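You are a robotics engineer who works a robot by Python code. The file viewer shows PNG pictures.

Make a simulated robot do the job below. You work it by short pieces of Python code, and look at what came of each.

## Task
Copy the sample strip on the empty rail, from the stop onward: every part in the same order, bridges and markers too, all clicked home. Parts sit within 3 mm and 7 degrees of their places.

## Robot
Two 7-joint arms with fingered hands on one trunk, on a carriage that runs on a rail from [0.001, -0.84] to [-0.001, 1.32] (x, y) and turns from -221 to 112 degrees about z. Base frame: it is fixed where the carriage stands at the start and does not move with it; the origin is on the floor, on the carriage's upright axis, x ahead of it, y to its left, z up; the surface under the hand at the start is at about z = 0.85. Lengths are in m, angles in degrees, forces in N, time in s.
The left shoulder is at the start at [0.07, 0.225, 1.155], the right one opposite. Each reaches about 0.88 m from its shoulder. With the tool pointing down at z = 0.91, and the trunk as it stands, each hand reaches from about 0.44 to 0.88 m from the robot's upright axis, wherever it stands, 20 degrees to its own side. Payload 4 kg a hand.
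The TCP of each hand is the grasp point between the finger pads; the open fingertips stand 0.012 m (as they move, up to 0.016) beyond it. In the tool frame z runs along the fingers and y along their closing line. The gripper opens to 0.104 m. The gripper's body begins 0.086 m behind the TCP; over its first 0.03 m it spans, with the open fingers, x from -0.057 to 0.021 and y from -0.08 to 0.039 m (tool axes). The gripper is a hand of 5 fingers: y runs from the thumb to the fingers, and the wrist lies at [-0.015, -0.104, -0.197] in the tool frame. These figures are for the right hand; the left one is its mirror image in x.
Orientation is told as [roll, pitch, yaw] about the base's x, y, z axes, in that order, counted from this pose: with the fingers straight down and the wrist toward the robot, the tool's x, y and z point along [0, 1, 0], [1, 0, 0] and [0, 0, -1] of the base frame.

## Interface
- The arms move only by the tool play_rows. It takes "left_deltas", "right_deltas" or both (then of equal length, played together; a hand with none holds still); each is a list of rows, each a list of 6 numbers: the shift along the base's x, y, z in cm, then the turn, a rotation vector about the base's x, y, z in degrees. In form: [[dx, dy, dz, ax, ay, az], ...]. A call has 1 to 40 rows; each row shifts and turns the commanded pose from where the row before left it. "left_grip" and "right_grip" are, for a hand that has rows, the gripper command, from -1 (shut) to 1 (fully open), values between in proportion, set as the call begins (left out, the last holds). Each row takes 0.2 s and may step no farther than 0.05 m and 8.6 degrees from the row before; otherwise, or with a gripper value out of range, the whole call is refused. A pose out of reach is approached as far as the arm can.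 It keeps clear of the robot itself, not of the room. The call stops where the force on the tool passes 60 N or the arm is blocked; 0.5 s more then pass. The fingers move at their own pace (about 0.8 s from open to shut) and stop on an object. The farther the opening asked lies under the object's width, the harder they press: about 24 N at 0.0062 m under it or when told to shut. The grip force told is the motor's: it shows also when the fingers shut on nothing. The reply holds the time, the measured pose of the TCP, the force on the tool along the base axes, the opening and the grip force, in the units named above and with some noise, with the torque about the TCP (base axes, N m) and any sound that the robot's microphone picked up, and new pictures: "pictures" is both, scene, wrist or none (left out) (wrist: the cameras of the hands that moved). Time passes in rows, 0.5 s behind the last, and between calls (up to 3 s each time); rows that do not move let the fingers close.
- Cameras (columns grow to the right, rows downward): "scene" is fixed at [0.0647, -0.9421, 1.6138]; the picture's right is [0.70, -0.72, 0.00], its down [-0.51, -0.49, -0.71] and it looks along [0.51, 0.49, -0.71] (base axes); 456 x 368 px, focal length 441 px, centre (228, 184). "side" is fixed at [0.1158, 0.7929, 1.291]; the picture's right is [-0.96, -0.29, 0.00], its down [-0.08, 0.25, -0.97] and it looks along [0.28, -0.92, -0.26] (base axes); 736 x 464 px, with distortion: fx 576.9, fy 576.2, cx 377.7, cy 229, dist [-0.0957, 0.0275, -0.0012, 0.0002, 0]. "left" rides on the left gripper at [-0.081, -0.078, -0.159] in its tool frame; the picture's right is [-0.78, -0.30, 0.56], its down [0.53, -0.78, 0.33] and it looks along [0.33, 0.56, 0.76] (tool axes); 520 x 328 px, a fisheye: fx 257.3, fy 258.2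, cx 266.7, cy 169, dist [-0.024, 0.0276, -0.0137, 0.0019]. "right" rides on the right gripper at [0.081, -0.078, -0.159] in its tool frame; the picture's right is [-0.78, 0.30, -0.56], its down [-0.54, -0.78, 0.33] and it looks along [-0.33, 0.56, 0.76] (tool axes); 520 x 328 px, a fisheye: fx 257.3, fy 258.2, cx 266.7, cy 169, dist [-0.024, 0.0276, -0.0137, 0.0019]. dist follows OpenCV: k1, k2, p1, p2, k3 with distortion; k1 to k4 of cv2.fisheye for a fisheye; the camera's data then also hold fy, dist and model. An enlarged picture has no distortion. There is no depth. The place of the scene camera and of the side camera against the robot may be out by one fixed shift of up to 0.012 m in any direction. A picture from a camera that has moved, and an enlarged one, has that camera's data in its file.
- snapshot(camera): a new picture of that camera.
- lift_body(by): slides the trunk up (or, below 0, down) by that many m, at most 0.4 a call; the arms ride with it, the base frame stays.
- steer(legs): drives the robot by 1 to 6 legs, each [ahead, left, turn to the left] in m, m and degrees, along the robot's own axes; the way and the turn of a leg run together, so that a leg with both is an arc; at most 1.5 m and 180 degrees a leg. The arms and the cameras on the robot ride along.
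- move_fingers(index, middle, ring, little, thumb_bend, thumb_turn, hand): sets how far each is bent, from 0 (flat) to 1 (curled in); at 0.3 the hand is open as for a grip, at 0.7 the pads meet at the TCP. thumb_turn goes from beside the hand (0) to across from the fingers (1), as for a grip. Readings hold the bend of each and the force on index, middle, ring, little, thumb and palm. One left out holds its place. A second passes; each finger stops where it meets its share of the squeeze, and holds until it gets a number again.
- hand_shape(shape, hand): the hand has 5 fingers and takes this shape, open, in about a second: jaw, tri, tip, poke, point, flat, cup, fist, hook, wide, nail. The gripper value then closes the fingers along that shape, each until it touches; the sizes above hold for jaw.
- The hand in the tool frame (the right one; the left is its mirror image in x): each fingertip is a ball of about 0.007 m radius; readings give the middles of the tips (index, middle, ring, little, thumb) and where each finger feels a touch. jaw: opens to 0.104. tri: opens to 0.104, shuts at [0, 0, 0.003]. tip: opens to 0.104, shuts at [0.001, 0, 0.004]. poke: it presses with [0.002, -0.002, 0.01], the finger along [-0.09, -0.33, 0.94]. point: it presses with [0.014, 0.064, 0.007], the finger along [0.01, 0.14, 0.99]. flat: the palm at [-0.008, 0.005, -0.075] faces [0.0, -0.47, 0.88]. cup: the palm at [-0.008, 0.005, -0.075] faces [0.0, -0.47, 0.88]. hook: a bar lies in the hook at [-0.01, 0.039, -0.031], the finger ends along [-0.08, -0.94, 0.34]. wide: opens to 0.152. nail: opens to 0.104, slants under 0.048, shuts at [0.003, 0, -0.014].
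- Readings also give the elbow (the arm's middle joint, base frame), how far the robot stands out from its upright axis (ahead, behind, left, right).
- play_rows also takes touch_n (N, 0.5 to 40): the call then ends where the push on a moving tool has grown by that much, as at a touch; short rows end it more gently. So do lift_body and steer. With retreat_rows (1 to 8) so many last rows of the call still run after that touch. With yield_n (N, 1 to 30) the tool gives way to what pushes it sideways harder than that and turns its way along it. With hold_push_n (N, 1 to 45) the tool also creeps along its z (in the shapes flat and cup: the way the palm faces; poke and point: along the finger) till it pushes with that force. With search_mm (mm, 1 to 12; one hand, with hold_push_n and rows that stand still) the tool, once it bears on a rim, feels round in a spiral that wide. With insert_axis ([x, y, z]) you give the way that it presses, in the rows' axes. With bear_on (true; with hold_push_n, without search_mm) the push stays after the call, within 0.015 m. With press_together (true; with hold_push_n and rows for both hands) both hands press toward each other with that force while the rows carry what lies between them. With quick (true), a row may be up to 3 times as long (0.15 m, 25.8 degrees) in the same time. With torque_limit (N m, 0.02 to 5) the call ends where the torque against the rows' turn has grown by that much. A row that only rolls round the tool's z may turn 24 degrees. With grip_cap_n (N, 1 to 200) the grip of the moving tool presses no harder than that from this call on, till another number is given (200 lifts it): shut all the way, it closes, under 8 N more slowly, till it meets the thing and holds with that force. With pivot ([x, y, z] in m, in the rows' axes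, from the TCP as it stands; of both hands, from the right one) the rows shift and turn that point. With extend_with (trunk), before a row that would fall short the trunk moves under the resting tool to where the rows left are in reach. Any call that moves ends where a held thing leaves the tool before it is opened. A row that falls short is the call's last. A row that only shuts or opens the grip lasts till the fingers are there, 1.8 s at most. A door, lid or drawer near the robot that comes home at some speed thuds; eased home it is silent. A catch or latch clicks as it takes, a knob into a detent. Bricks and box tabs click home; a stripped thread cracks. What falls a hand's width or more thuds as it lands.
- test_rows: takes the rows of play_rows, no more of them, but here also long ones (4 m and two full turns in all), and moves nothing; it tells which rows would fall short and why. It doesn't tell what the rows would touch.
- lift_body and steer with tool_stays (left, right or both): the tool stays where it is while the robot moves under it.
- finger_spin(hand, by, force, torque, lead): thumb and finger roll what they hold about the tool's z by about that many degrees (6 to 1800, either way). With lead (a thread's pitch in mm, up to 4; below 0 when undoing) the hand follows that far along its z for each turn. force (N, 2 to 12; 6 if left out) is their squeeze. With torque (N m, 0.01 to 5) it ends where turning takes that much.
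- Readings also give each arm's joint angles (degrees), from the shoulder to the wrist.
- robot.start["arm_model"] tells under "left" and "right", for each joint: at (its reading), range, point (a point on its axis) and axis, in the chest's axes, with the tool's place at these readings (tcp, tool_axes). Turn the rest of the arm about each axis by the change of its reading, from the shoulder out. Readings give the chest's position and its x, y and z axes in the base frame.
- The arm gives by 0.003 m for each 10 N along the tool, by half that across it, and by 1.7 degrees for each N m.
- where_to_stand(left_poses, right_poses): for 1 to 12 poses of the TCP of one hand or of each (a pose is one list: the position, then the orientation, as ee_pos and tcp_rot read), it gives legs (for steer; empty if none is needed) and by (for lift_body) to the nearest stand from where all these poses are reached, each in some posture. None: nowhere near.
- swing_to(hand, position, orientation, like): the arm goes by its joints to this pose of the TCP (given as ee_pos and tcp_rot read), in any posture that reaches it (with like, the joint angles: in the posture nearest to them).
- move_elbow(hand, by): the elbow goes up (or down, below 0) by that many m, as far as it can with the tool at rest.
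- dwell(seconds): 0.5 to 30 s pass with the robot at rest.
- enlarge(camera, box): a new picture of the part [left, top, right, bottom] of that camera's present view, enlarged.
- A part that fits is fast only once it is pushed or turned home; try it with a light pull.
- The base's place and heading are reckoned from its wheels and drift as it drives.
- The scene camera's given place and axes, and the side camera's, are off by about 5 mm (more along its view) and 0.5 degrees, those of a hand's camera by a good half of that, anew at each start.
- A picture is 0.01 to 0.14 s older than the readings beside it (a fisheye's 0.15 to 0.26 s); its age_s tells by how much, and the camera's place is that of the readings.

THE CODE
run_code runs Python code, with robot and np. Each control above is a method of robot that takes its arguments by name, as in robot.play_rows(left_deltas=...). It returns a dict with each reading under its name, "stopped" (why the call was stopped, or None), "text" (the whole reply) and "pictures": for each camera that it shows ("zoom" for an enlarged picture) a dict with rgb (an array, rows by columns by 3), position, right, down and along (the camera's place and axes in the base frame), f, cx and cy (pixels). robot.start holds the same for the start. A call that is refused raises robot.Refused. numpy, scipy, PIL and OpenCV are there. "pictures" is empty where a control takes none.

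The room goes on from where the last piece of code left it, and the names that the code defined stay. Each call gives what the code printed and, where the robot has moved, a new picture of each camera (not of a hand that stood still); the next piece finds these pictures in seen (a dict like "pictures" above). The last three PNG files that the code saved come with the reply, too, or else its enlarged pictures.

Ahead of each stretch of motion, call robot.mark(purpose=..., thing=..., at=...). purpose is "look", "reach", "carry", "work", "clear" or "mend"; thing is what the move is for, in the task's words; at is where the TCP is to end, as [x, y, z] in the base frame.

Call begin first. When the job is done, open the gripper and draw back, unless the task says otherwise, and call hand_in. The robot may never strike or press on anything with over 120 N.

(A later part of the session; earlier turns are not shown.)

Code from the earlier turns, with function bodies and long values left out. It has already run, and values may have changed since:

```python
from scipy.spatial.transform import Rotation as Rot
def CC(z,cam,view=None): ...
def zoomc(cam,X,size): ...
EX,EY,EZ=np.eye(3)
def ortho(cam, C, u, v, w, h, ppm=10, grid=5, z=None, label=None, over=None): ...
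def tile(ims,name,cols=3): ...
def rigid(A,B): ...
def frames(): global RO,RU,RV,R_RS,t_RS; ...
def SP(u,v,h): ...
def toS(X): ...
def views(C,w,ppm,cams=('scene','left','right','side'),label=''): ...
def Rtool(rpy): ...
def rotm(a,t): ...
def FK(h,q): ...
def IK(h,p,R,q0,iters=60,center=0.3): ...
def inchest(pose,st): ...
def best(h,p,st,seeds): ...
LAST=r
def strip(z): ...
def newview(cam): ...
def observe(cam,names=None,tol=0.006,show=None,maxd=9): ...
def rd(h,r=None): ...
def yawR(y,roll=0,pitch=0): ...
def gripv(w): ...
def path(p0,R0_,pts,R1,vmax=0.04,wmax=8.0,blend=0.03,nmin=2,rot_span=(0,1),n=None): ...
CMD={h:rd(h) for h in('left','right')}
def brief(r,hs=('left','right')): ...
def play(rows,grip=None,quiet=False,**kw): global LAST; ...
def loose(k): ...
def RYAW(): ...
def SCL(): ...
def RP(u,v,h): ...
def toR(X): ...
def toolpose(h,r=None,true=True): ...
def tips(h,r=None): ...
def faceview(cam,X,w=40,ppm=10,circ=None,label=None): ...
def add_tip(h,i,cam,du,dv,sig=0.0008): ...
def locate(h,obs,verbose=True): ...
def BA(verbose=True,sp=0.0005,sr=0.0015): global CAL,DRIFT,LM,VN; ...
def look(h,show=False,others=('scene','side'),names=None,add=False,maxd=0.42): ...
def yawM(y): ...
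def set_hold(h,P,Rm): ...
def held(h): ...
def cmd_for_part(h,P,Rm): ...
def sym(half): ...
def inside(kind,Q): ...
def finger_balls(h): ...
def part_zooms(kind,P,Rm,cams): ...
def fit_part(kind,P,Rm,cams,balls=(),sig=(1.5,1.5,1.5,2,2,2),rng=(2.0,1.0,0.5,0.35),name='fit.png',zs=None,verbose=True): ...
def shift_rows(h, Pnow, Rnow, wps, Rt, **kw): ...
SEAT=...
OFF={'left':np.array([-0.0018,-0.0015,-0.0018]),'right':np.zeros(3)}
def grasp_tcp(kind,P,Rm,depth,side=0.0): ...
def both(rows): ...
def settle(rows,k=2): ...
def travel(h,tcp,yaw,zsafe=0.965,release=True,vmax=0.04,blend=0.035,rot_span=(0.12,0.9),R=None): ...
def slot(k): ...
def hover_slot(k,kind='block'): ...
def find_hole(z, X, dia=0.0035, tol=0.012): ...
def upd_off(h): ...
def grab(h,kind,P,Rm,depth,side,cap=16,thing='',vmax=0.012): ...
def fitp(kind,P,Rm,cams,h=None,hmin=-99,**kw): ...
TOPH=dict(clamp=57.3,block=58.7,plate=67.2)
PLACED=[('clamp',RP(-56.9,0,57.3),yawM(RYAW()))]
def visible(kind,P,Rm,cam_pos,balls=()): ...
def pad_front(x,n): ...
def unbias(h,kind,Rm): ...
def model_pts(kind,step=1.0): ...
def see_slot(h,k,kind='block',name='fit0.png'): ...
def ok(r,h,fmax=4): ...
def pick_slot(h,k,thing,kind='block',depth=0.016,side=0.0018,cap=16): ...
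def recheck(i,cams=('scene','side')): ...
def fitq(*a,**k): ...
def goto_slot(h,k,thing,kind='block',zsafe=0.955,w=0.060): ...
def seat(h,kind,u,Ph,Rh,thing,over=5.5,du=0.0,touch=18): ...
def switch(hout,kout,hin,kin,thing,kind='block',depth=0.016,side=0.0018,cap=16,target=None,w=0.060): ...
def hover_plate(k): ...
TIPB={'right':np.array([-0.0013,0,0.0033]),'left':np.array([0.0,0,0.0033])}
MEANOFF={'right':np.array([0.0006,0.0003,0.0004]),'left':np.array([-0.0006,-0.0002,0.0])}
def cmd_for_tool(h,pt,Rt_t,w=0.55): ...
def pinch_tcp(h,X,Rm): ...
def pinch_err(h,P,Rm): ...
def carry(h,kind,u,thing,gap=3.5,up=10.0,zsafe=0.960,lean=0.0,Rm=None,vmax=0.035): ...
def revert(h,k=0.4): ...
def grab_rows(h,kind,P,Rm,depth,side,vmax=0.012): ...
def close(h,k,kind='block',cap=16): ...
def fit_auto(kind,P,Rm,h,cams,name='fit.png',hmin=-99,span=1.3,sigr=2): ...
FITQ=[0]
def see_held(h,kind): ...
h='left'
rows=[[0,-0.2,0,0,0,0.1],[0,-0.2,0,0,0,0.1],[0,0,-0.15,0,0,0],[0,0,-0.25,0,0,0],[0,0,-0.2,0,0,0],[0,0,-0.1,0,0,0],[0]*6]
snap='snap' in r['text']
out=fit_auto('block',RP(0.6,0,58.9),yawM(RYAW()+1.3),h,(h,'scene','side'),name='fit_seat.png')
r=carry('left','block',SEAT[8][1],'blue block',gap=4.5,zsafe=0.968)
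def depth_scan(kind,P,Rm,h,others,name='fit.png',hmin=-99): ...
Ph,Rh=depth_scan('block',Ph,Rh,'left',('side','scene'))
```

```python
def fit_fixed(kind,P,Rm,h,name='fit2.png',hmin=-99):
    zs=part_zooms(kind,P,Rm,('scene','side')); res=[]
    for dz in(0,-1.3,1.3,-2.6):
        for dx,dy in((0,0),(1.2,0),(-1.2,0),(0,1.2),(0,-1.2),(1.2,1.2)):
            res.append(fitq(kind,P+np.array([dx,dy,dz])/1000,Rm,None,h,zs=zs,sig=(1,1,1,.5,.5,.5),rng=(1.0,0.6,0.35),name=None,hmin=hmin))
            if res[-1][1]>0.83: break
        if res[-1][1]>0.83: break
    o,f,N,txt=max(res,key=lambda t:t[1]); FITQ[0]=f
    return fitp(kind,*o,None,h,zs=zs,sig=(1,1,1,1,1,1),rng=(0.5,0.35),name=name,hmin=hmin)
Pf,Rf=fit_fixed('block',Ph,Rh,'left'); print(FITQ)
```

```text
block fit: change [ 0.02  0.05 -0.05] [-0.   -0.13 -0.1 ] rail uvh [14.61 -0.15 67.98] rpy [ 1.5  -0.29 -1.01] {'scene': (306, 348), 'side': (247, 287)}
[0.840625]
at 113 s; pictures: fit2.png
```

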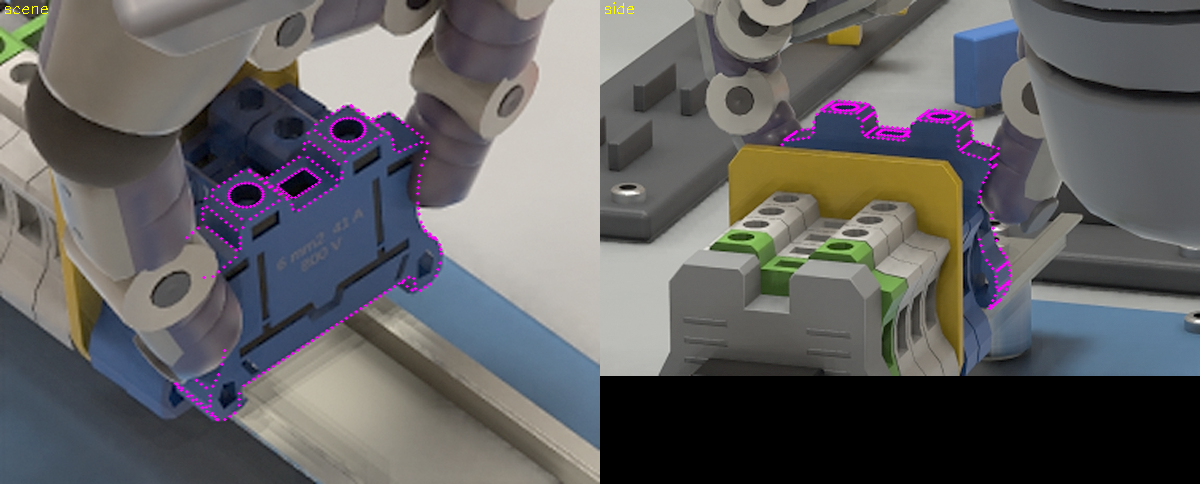

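```python
def seat(h,kind,u,Ph,Rh,thing,over=6.0,du=-0.3,touch=18):
    top=TOPH[kind]
    robot.mark(purpose='work',thing='click '+thing+' home',at=(toolpose(h)[0]+RP(u,0,top)-Ph).tolist())
    rows=shift_rows(h,Ph,Rh,[RP(u+du+0.6,0,top+6.3),RP(u+du,0,top+2),RP(u+du,0,top-over)],yawM(RYAW()),vmax=0.0035,blend=0.0015,rot_span=(0,0.3))
    r=play({h:np.r_[rows,np.zeros((1,6))]},touch_n=touch)
    snap='snap' in r['text']
    look(h)
    out=fit_auto(kind,RP(u+0.4,0,top),yawM(RYAW()),h,(h,'scene','side'),name='fit_seat.png')
    if snap: PLACED.append((kind,)+out)
    print('SNAP',snap)
    return snap,out
Rm_=yawM(RYAW())@Rot.from_euler('xyz',[1.5,-0.1,-0.4],degrees=True).as_matrix()
snap,_=seat('left','block',SEAT[8][1],Pf+revert('left')*0.5,Rm_,'the blue block',du=-0.2)
```

```text
left pos [0.5125, -0.3721, 0.9084] rot [0.0, -0.4, 0.1] F [-0.6, 0.4, 8.9] T [-0.03, 0.08, 0.0] open 0.0341 gf 15.5
   tips [0.0014, 0.0231, 0.0046] [0.0008, -0.0273, 0.0033] ff [15.5, 0.1, 0.0, 0.0, 16.1, 0.1] q [74.5, 5.8, -83.0, 101.1, 39.0, -90.6, 77.4]
   t 114.7 stopped None ["left joints allow a turn about the tool's z of: [170.0, -90.0]", 'heard: snap']
left view 26 n 13 / 13 ['RA', 'RC', 'RD', 'RS2', 'Q1', 'Q2', 'L1', 'L2', 'F1', 'F2', 'S3', 'S4', 'S6'] res 0.03 true tcp [ 0.5129 -0.3724  0.9085] [ 0.13 -0.4   0.07] true-cmd [ 0.6 -1.2  5.4]
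one camera:  uvh [ 9.06  0.27 58.9 ] rpy [ 0.15  0.25 -0.05] {'left': (272, 310)} 0.88
block fit: change [-0.09 -0.11  0.16] [0.11 0.11 0.07] rail uvh [ 9.17  0.18 59.06] rpy [0.26 0.36 0.02] {'left': (270, 310), 'scene': (286, 325)}
SNAP True
at 115 s; pictures: scene, left, side, fit_seat.png
```

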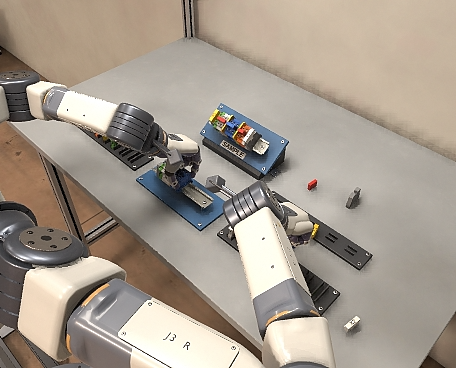

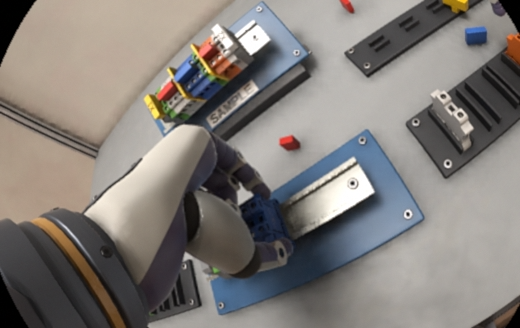

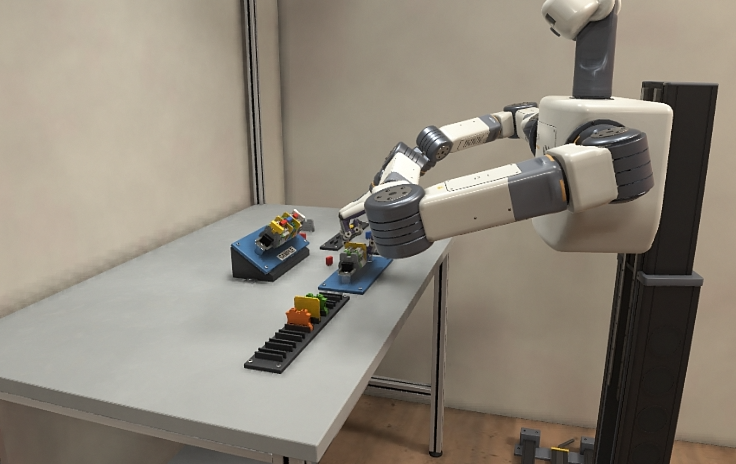

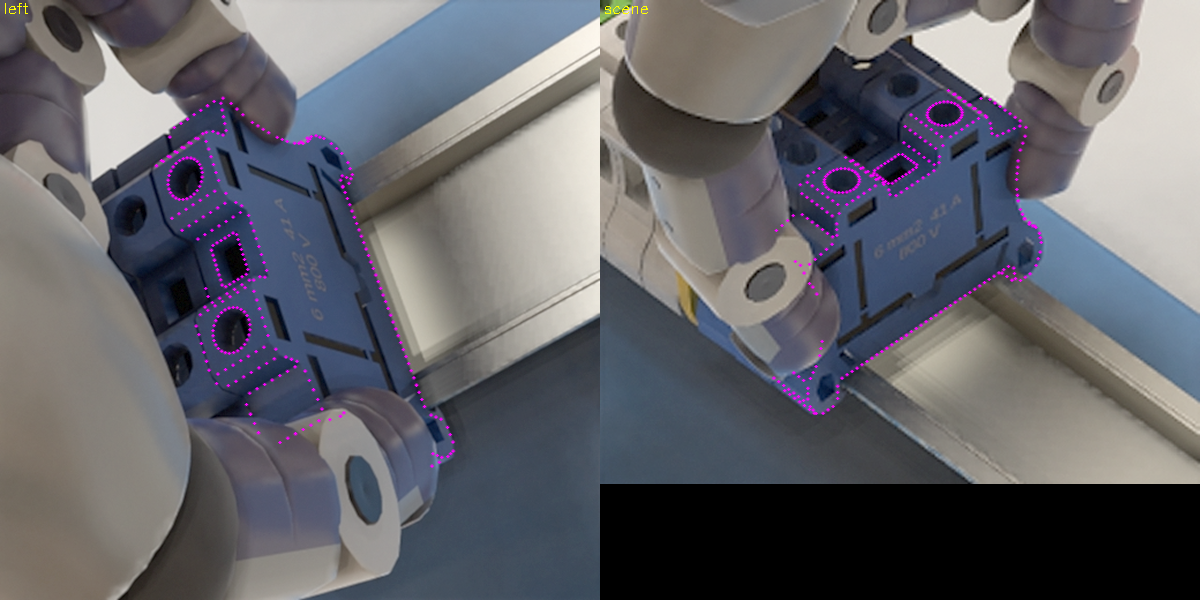

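```python
def see_held(h,kind):
    look(h); P,Rm=held(h); print('expected',toR(P).round(2))
    P,Rm=fit_auto(kind,P,Rm,h,(h,),name='fit.png')
    if h=='left':
        Pf,Rf=fit_fixed(kind,P,Rm,h); print('fixed cameras',FITQ)
        if FITQ[0]>0.7: return Pf,Rot.from_matrix([Rf,Rm]).mean().as_matrix()
    return depth_scan(kind,P,Rm,h,('side','scene'))
goto_slot('left','L2','green block')
pick_slot('left','L2','green block',side=0.0016)
r=carry('left','block',SEAT[9][1],'green block',gap=4,zsafe=0.968); ok(r,'left')
Ph,Rh=see_held('left','block')
```

```text
left view 27 n 7 / 7 ['RA', 'RB', 'RS1', 'L1', 'L2', 'L4', 'S1'] res 0.04 true tcp [ 0.5107 -0.1187  0.9123] [ 0.26 -0.22  0.02] true-cmd [-0.4 -1.9 -0.3]
block fit: change [ 0.03  0.26 -0.  ] [-0.37  0.28  0.17] rail uvh [-247.4     0.03   35.23] rpy [-0.37  0.28  0.17] {'left': (274, 284)}
left pos [0.5084, -0.1162, 0.8854] rot [0.2, -0.2, 0.1] F [0.0, 0.7, -0.5] T [0.01, -0.05, 0.02] open 0.0354 gf 15.8
   tips [-0.0011, 0.0222, 0.0043] [-0.0001, -0.0271, 0.0032] ff [15.2, 0.0, 0.0, 0.1, 15.2, 0.1] q [67.1, 45.6, -75.3, 113.5, 44.4, -72.2, 55.9]
   t 120.7 stopped None ["left joints allow a turn about the tool's z of: [210.0, -120.0]"]
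[[-0.001, 0.0193, 0.0039], None, None, None, [0.0, -0.0222, 0.003]]
left view 28 n 6 / 6 ['RA', 'RB', 'RS1', 'L1', 'L2', 'S1'] res 0.04 true tcp [ 0.5063 -0.1172  0.8854] [ 0.28 -0.23  0.07] true-cmd [-4.  -2.   0.2]
one camera:  uvh [-247.36   -2.45   35.23] rpy [-0.88  0.06 -0.72] {'left': (232, 270)} 0.86
block fit: change [ 0.    0.01 -0.  ] [-0.17 -0.   -0.02] rail uvh [-247.37   -2.45   35.23] rpy [-1.05  0.06 -0.74] {'left': (232, 270)}
pinch centre in the part [ -1.   -2.1 -15.7]
left pos [0.5136, -0.3821, 0.9179] rot [1.2, -0.6, 0.5] F [0.7, 0.1, -0.9] T [0.02, -0.02, -0.02] open 0.035 gf 15.6
   tips [-0.0011, 0.0222, 0.0043] [-0.0001, -0.0271, 0.0032] ff [15.1, 0.0, 0.0, 0.0, 15.2, 0.0] q [76.3, 3.4, -83.9, 99.6, 39.9, -92.0, 78.6]
   t 124.3 stopped None ["left joints allow a turn about the tool's z of: [170.0, -80.0]"]
left view 29 n 13 / 13 ['RA', 'RC', 'RD', 'RS2', 'Q1', 'Q2', 'L1', 'L2', 'F1', 'F2', 'S3', 'S4', 'S6'] res 0.04 true tcp [ 0.5133 -0.3831  0.918 ] [ 1.4  -0.66  0.53] true-cmd [ 1.3  0.1 -0.7]
expected [20.2   3.74 68.07]
one camera:  uvh [21.26  1.88 68.06] rpy [-0.04 -0.71 -0.43] {'left': (309, 354)} 0.87
block fit: change [-0.02  0.    0.  ] [-0.   -0.   -0.02] rail uvh [21.26  1.86 68.06] rpy [-0.05 -0.71 -0.45] {'left': (312, 352)}
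block fit: change [-0.07 -0.03  0.01] [0.06 0.18 0.05] rail uvh [22.21  0.56 69.88] rpy [ 0.6  -0.32 -0.22] {'scene': (318, 364), 'side': (241, 289)}
fixed cameras [0.8521341463414634]
at 124 s; pictures: scene, left, side, fit0.png, fit.png, fit2.png
```

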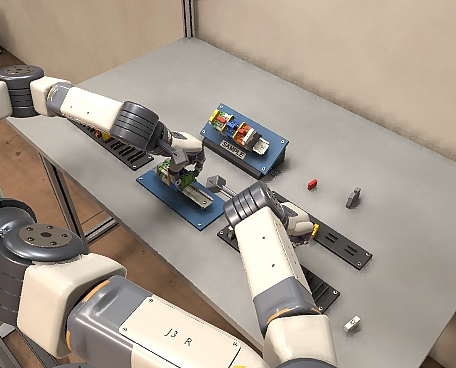

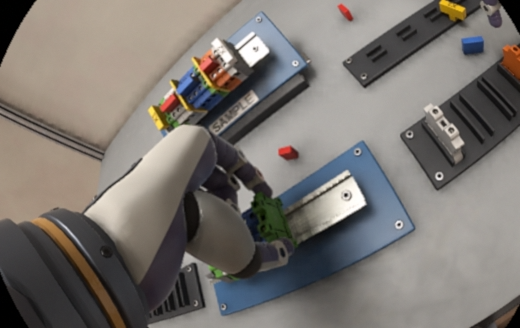

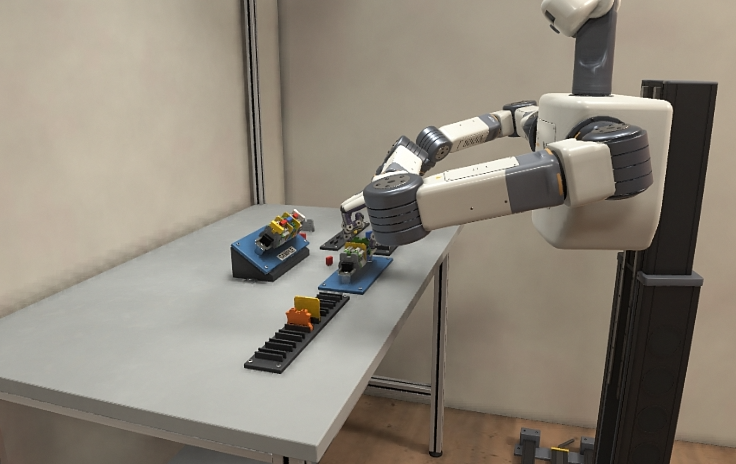

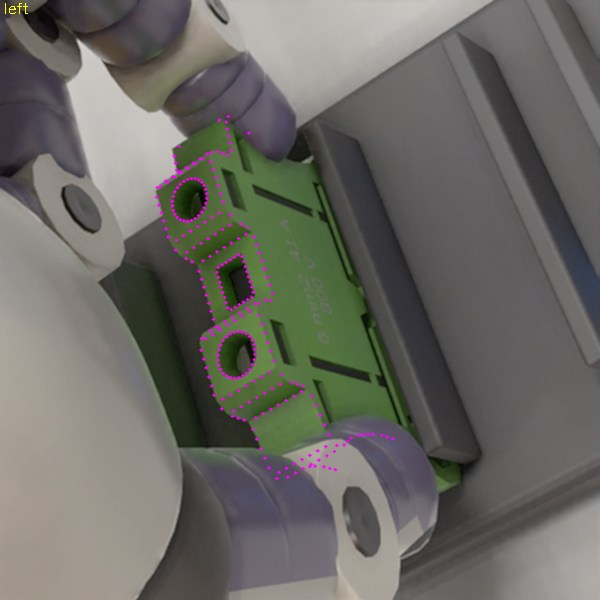

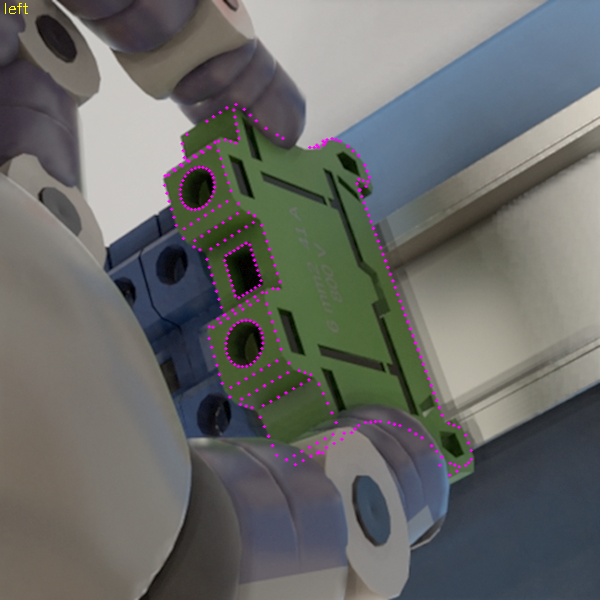

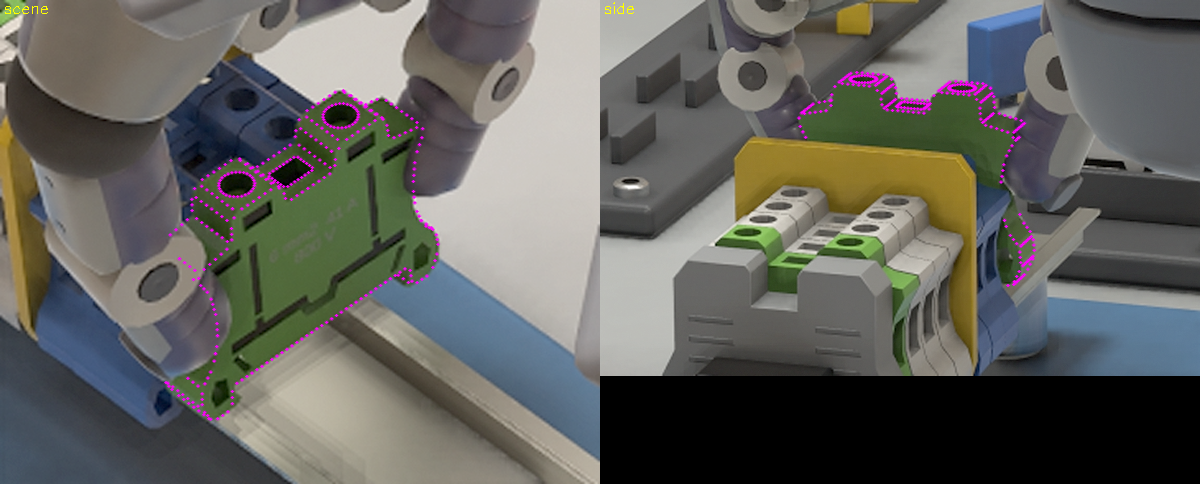

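```python
p,Rt=toolpose('left'); f=np.array(LAST['left_fingertips'])
Xi=p+Rt@np.array([0,0.031,-0.010]); Xt=p+Rt@np.array([0,-0.032,-0.011])
ims=[]
for X in(Xi,Xt):
    ims.append(ortho('side',X+[0,0.008,0],EX,EZ,30,30,14,label='side, plane y+8'))
    ims.append(ortho('scene',X-[0,0.008,0],EX,EZ,30,30,14,label='scene, plane y-8'))
    ims.append(ortho('left',X-[0,0.008,0],EX,EZ,30,30,14,label='left, plane y-8'))
    ims.append(faceview('side',X,30,14))
tile(ims,'m3.png',4)
```

```text
at 124 s; pictures: m3.png
```

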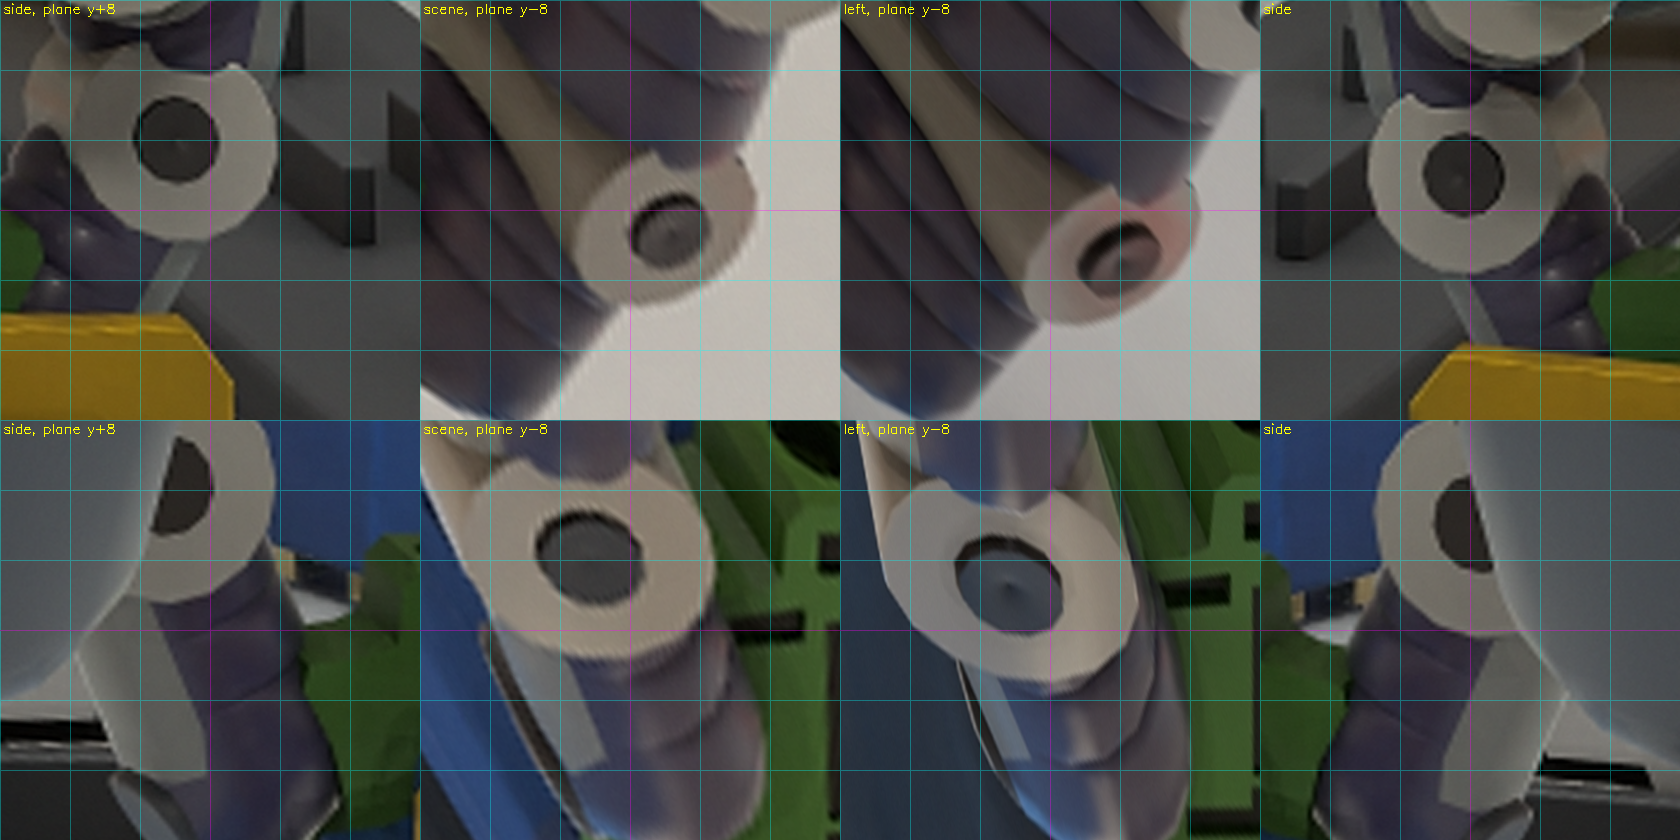

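```python
snap,_=seat('left','block',SEAT[9][1],Ph+revert('left')*0.7,Rh,'the green block',du=-0.3)
assert snap
TIPB['left']=np.array([0.0005,0,0.0033]); MEANOFF['left']=np.array([-0.0012,-0.0014,-0.0003])
OFF['left']=MEANOFF['left'].copy()
robot.mark(purpose='reach',thing='second yellow plate',at=(hover_plate('L3')-[0,0,0.022]).tolist())
r=play(settle({'left':travel('left',hover_plate('L3'),RYAW(),zsafe=0.957)}),{'left':gripv(0.060)},quiet=True); ok(r,'left')
Pg,Rg=see_slot('left','L3','plate',name=None)
rows,g=grab_rows('left','plate',Pg,yawM(RYAW()),0.012,0.0,vmax=0.009)
r=play({'left':np.r_[rows,np.zeros((1,6))]},quiet=True); ok(r,'left')
Pg,Rg=see_slot('left','L3','plate')
print('pinch centre in the plate frame',pinch_err('left',Pg,Rg),'reading',LAST['left_ee_pos'],'cmd',CMD['left'][0])
```

```text
left pos [0.5118, -0.3787, 0.9062] rot [1.2, 0.0, 1.3] F [-0.2, 1.3, 9.5] T [0.02, 0.0, 0.02] open 0.035 gf 15.7
   tips [-0.0009, 0.0231, 0.0039] [-0.0001, -0.0271, 0.0032] ff [15.8, 0.0, 0.0, 0.0, 16.6, 0.0] q [75.0, 4.0, -84.4, 99.3, 39.1, -91.3, 78.8]
   t 126.3 stopped None ["left joints allow a turn about the tool's z of: [170.0, -80.0]", 'heard: snap']
left view 30 n 13 / 13 ['RA', 'RC', 'RD', 'RS2', 'Q1', 'Q2', 'L1', 'L2', 'F1', 'F2', 'S3', 'S4', 'S6'] res 0.18 true tcp [ 0.5125 -0.3789  0.9046] [ 1.37 -0.08  1.27] true-cmd [ 0.8 -0.6  2.9]
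one camera:  uvh [17.62  0.23 58.9 ] rpy [0.25 0.23 0.3 ] {'left': (310, 348)} 0.89
block fit: change [-0.11 -0.07  0.14] [ 0.04  0.   -0.01] rail uvh [17.7   0.12 59.04] rpy [0.29 0.23 0.29] {'left': (270, 308), 'scene': (280, 323), 'side': (142, 166)}
SNAP True
left view 31 n 8 / 8 ['RA', 'RB', 'RS1', 'L1', 'L2', 'L3', 'L4', 'S1'] res 0.03 true tcp [ 0.51   -0.0766  0.9204] [ 0.52 -0.17  0.04] true-cmd [-0.9  0.9 -1.6]
plate fit: change [-0.26 -0.04 -0.  ] [-0.04  0.16  0.17] rail uvh [-283.39   -0.26   43.9 ] rpy [-0.04  0.16  0.17] {'left': (171, 174)}
left view 32 n 7 / 7 ['RA', 'RB', 'RS1', 'L1', 'L2', 'L4', 'S1'] res 0.04 true tcp [ 0.5076 -0.0797  0.8998] [0.17 0.15 0.25] true-cmd [-2.9 -0.4  1.1]
plate fit: change [-0.32 -0.05 -0.  ] [0.1  0.07 0.04] rail uvh [-283.38   -0.32   43.9 ] rpy [0.1  0.07 0.04] {'left': (170, 174)}
pinch centre in the plate frame [-1.8032 -0.2247 -9.905 ] reading [0.5083, -0.0792, 0.8991] cmd [ 0.5105 -0.0793  0.8987]
at 131 s; pictures: scene, left, side, fit_seat.png, fit0.png
```

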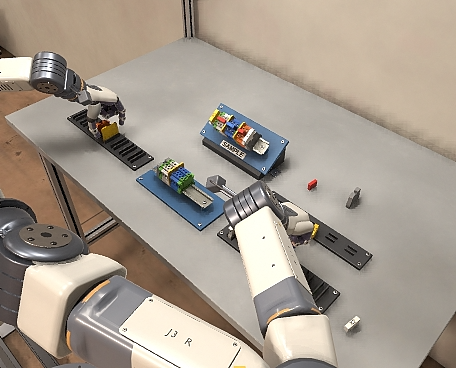

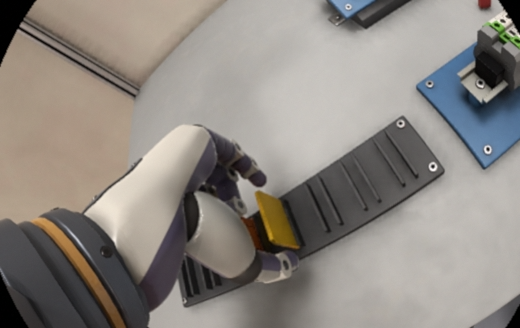

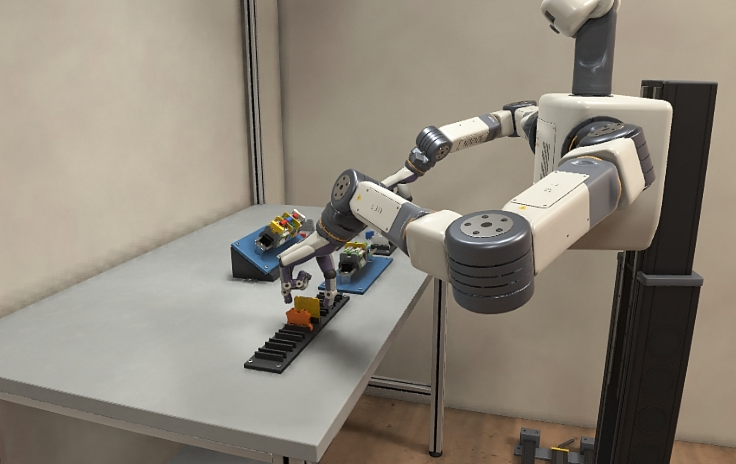

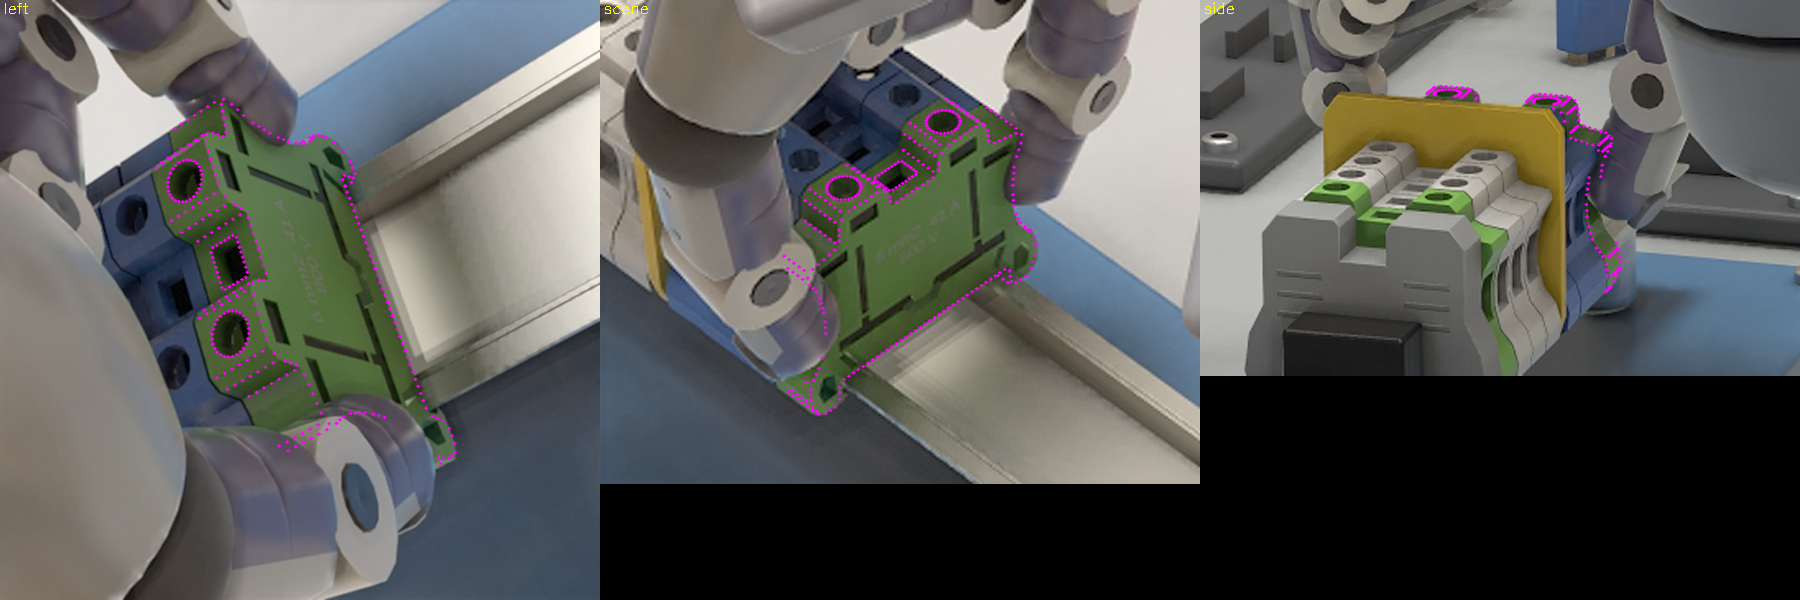

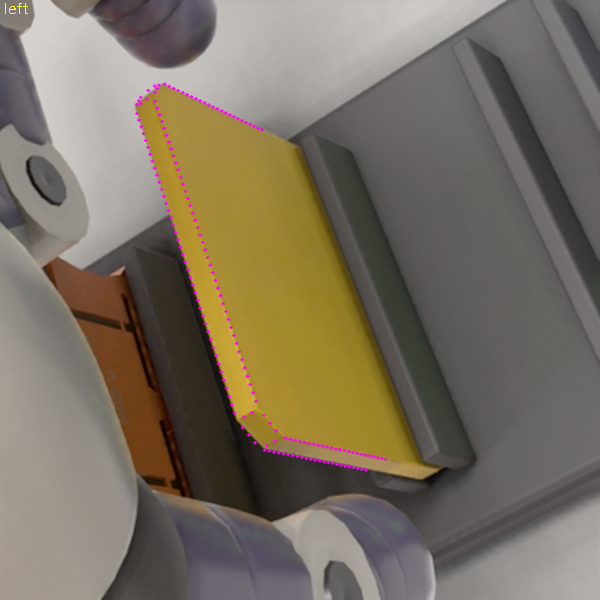

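```python
robot.mark(purpose='reach',thing='second yellow plate',at=toolpose('left')[0].tolist())
r=close('left','L3','plate',cap=14)
```

```text
left pos [0.508, -0.0795, 0.8992] rot [0.0, 0.1, 0.2] F [-0.2, 0.0, 0.2] T [-0.01, 0.0, -0.01] open 0.0306 gf 10.9
   tips [-0.0019, 0.011, 0.0014] [-0.0007, -0.017, 0.0011] ff [0.0, 0.1, 0.1, 0.0, 0.5, 0.1] q [68.7, 50.4, -74.6, 112.8, 49.1, -69.4, 51.3]
   t 132.2 stopped None ["left joints allow a turn about the tool's z of: [200.0, -130.0]"]
[None, None, None, None, [0.0062, -0.0154, 0.0021]]
left view 33 n 3 / 7 ['RS1', 'L4', 'S1'] res 0.05 true tcp [ 0.5067 -0.0796  0.9   ] [-0.09  0.33  0.09] true-cmd [-3.8 -0.3  1.3]
one camera:  uvh [-282.64   -1.43   43.9 ] rpy [0.08 1.76 0.41] {'left': (38, 69)} 0.55
plate fit: change [ 0.06  0.14 -0.  ] [ 0.08 -0.06  0.16] rail uvh [-282.78   -1.37   43.9 ] rpy [0.16 1.69 0.57] {'left': (33, 64)}
pinch centre in the part [-1.4  0.5 -9.7]
Traceback (most recent call last):
  File "code80", line 3, in <module>
    r=close('left','L3','plate',cap=14)
  File "code64", line 10, in close
    assert min(r[h+'_finger forces'][0],r[h+'_finger forces'][4])>0.6*cap
           ^^^^^^^^^^^^^^^^^^^^^^^^^^^^^^^^^^^^^^^^^^^^^^^^^^^^^^^^^^^^^^
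AssertionError
at 133 s; pictures: scene, left, side, fit0.png
```

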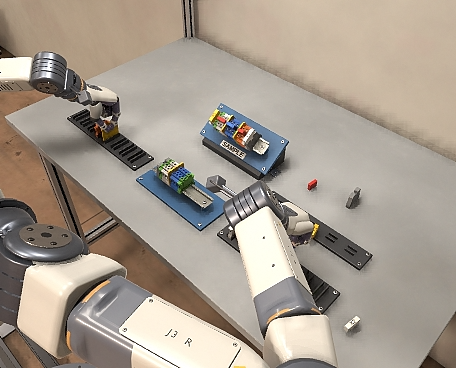

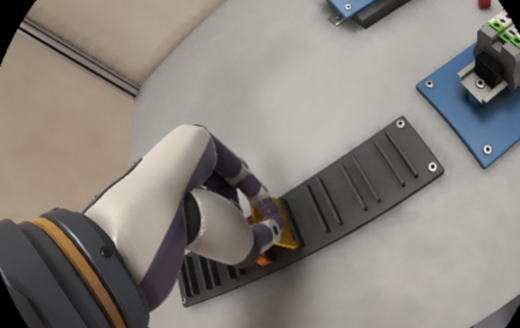

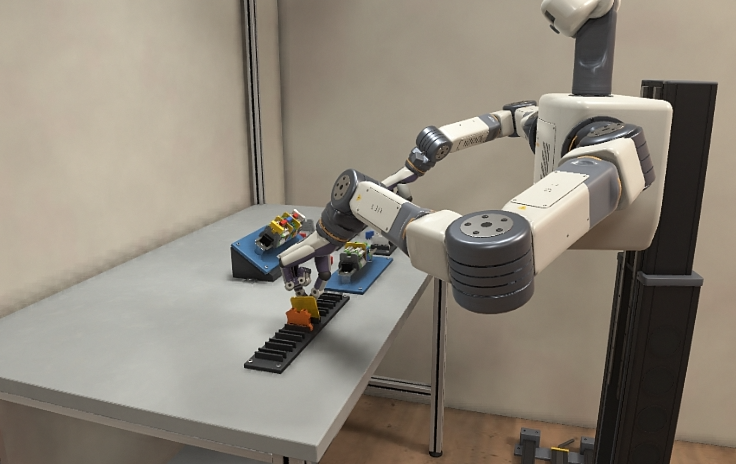

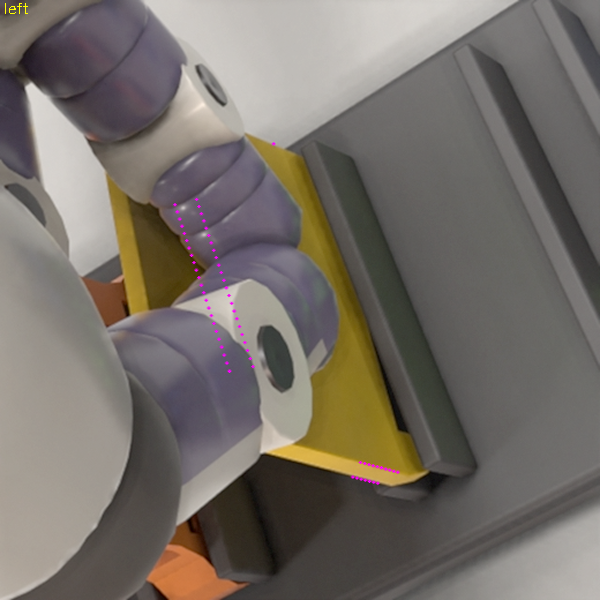

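```python
for c in('left','scene','side'): newview(c)
g=look('left')
P_,R_=slot('L3'); foot=P_-[0,0,0.0465]
tile([faceview(c,P_-[0,0,0.02],100,6) for c in('left','scene','side')],'m4.png',3)
zs=part_zooms('plate',P_,R_,('side','left','scene')); res=[]
for a in np.arange(-22,-3,2.0):
    for dz in(0,0.002,0.004):
        Rr=R_@Rot.from_euler('x',a,degrees=True).as_matrix()
        res.append(fitq('plate',foot+[0,0,dz]+Rr@[0,0,0.0465],Rr,None,'left',zs=zs,hmin=-36,sig=(2,2,1,2,2,2),rng=(2,1.2,0.6,0.35),name=None))
res.sort(key=lambda t:-t[1])
for t in res[:3]: print(t[3])
Pl,Rl=fitp('plate',*res[0][0],None,'left',zs=zs,hmin=-36,sig=(1,1,1,2,2,2),rng=(0.5,0.35),name='fit0.png')
```

```text
left view 35 n 7 / 7 ['RA', 'RB', 'RS1', 'L1', 'L2', 'L4', 'S1'] res 0.05 true tcp [ 0.5069 -0.08    0.8995] [0.18 0.13 0.25] true-cmd [-3.7 -0.7  0.7]
plate fit: change [3.12 0.13 0.81] [-3.78  5.9  -0.35] rail uvh [-290.19    3.14   46.24] rpy [-11.86   5.75  -1.36] {'side': (119, 198), 'left': (50, 67), 'scene': (81, 100)}
plate fit: change [ 2.78 -2.24 -0.19] [2.26 4.63 4.01] rail uvh [-292.52    2.8    46.89] rpy [-11.6    5.41   2.89] {'side': (150, 198), 'left': (23, 71), 'scene': (56, 97)}
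plate fit: change [ 3.04 -0.15 -0.57] [-2.75  5.45 -0.76] rail uvh [-289.72    3.06   46.92] rpy [-10.83   5.26  -1.64] {'side': (93, 197), 'left': (47, 64), 'scene': (74, 98)}
plate fit: change [ 0.43  0.2  -0.16] [-0.27  0.9   0.52] rail uvh [-290.34    3.55   46.  ] rpy [-12.09   6.74  -1.04] {'side': (142, 188), 'left': (48, 65), 'scene': (84, 99)}
at 133 s; pictures: m4.png, fit0.png
```

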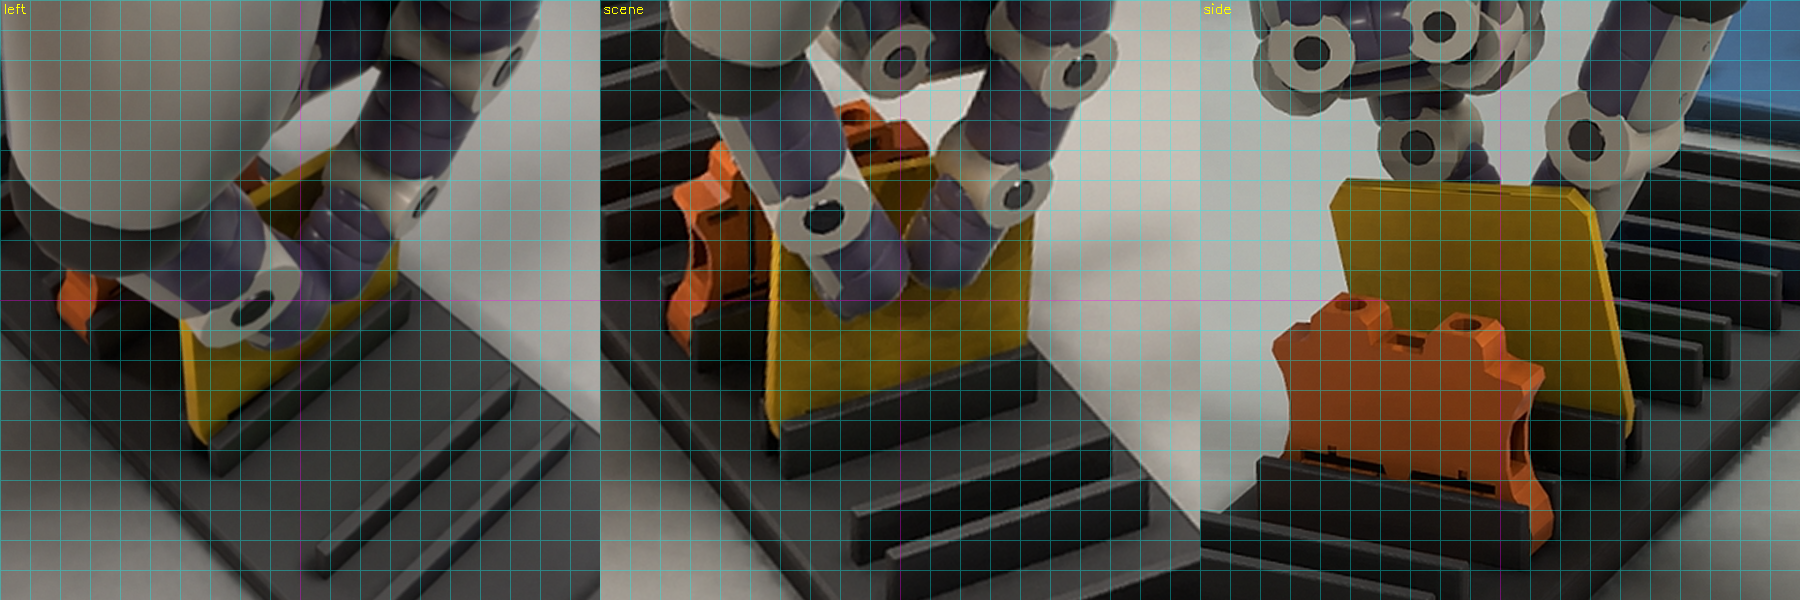

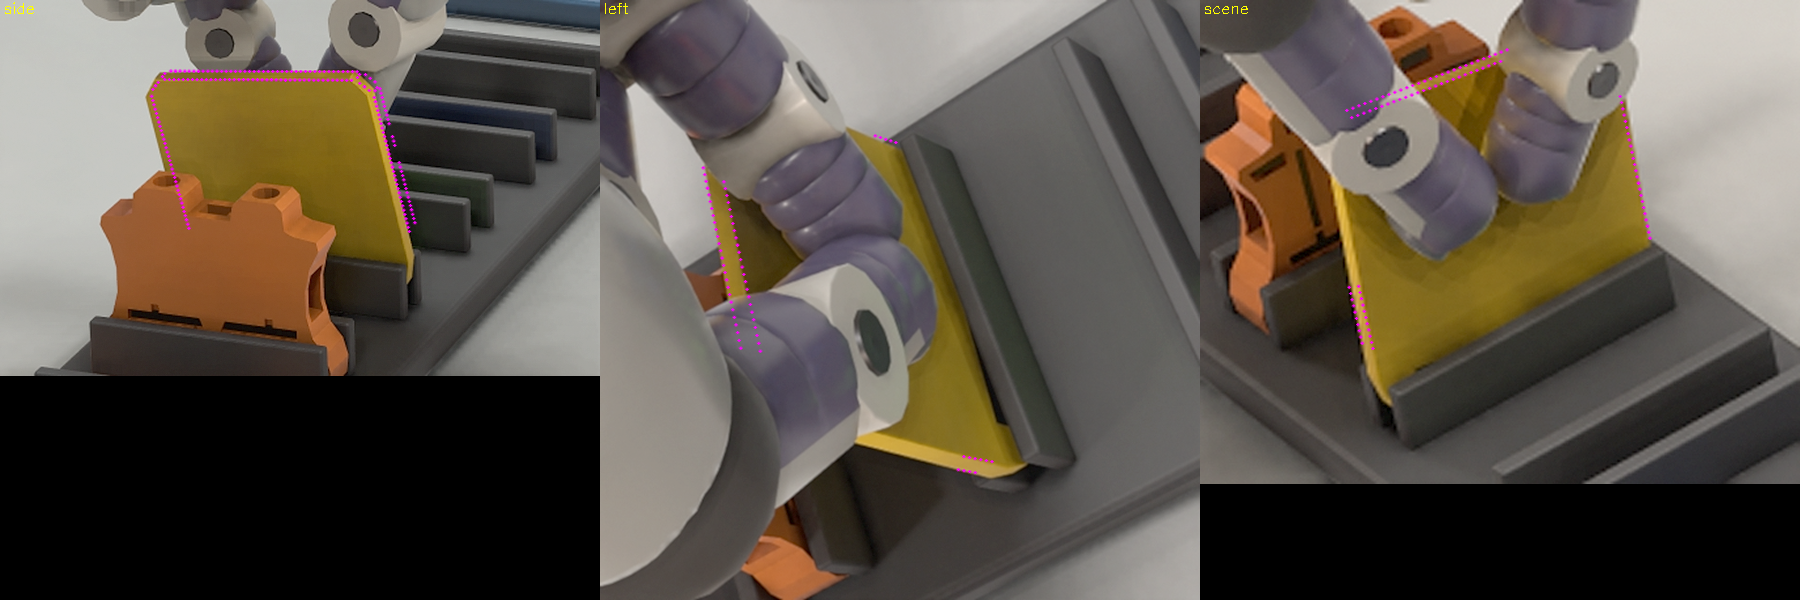

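```python
Pl,Rl=fitp('plate',Pl,Rl,None,None,zs={k:zs[k] for k in('side','scene')},hmin=-36,sig=(1,1,1,2,2,2),rng=(1.0,0.5,0.35),name='fit0.png')
Pl,Rl=fitp('plate',Pl,Rl,None,None,zs=zs,hmin=-36,sig=(1,1,1,2,2,2),rng=(0.7,0.5,0.35),name='fit0.png')
p,Rt=toolpose('left')
for t in([-0.001,0.007,0.004],[0,-0.008,0.003]): print('tip in the plate frame',Rl.T@(p+Rt@np.array(t)-Pl)*1000)
print('touch',Rl.T@(p+Rt@np.array([0.0062,-0.0154,0.0021])-Pl)*1000)
X=p+Rt@np.array([0,0,0.0035])
tile([faceview(c,X,40,14) for c in('left','scene','side')],'m4.png',3)
```

```text
plate fit: change [ 0.32 -0.07 -0.07] [0.02 0.38 0.34] rail uvh [-290.25    3.87   45.91] rpy [-12.04   7.18  -0.79] {'side': (140, 193), 'scene': (136, 193)}
plate fit: change [0.14 0.06 0.04] [0.13 0.2  0.21] rail uvh [-290.31    4.01   45.93] rpy [-11.89   7.42  -0.62] {'side': (130, 193), 'left': (95, 193), 'scene': (139, 193)}
tip in the plate frame [  1.9124  -6.0661 -14.3862]
tip in the plate frame [-13.1046  -5.0821 -15.1093]
touch [-20.6358   0.9011 -13.8876]
at 133 s; pictures: fit0.png, m4.png
```

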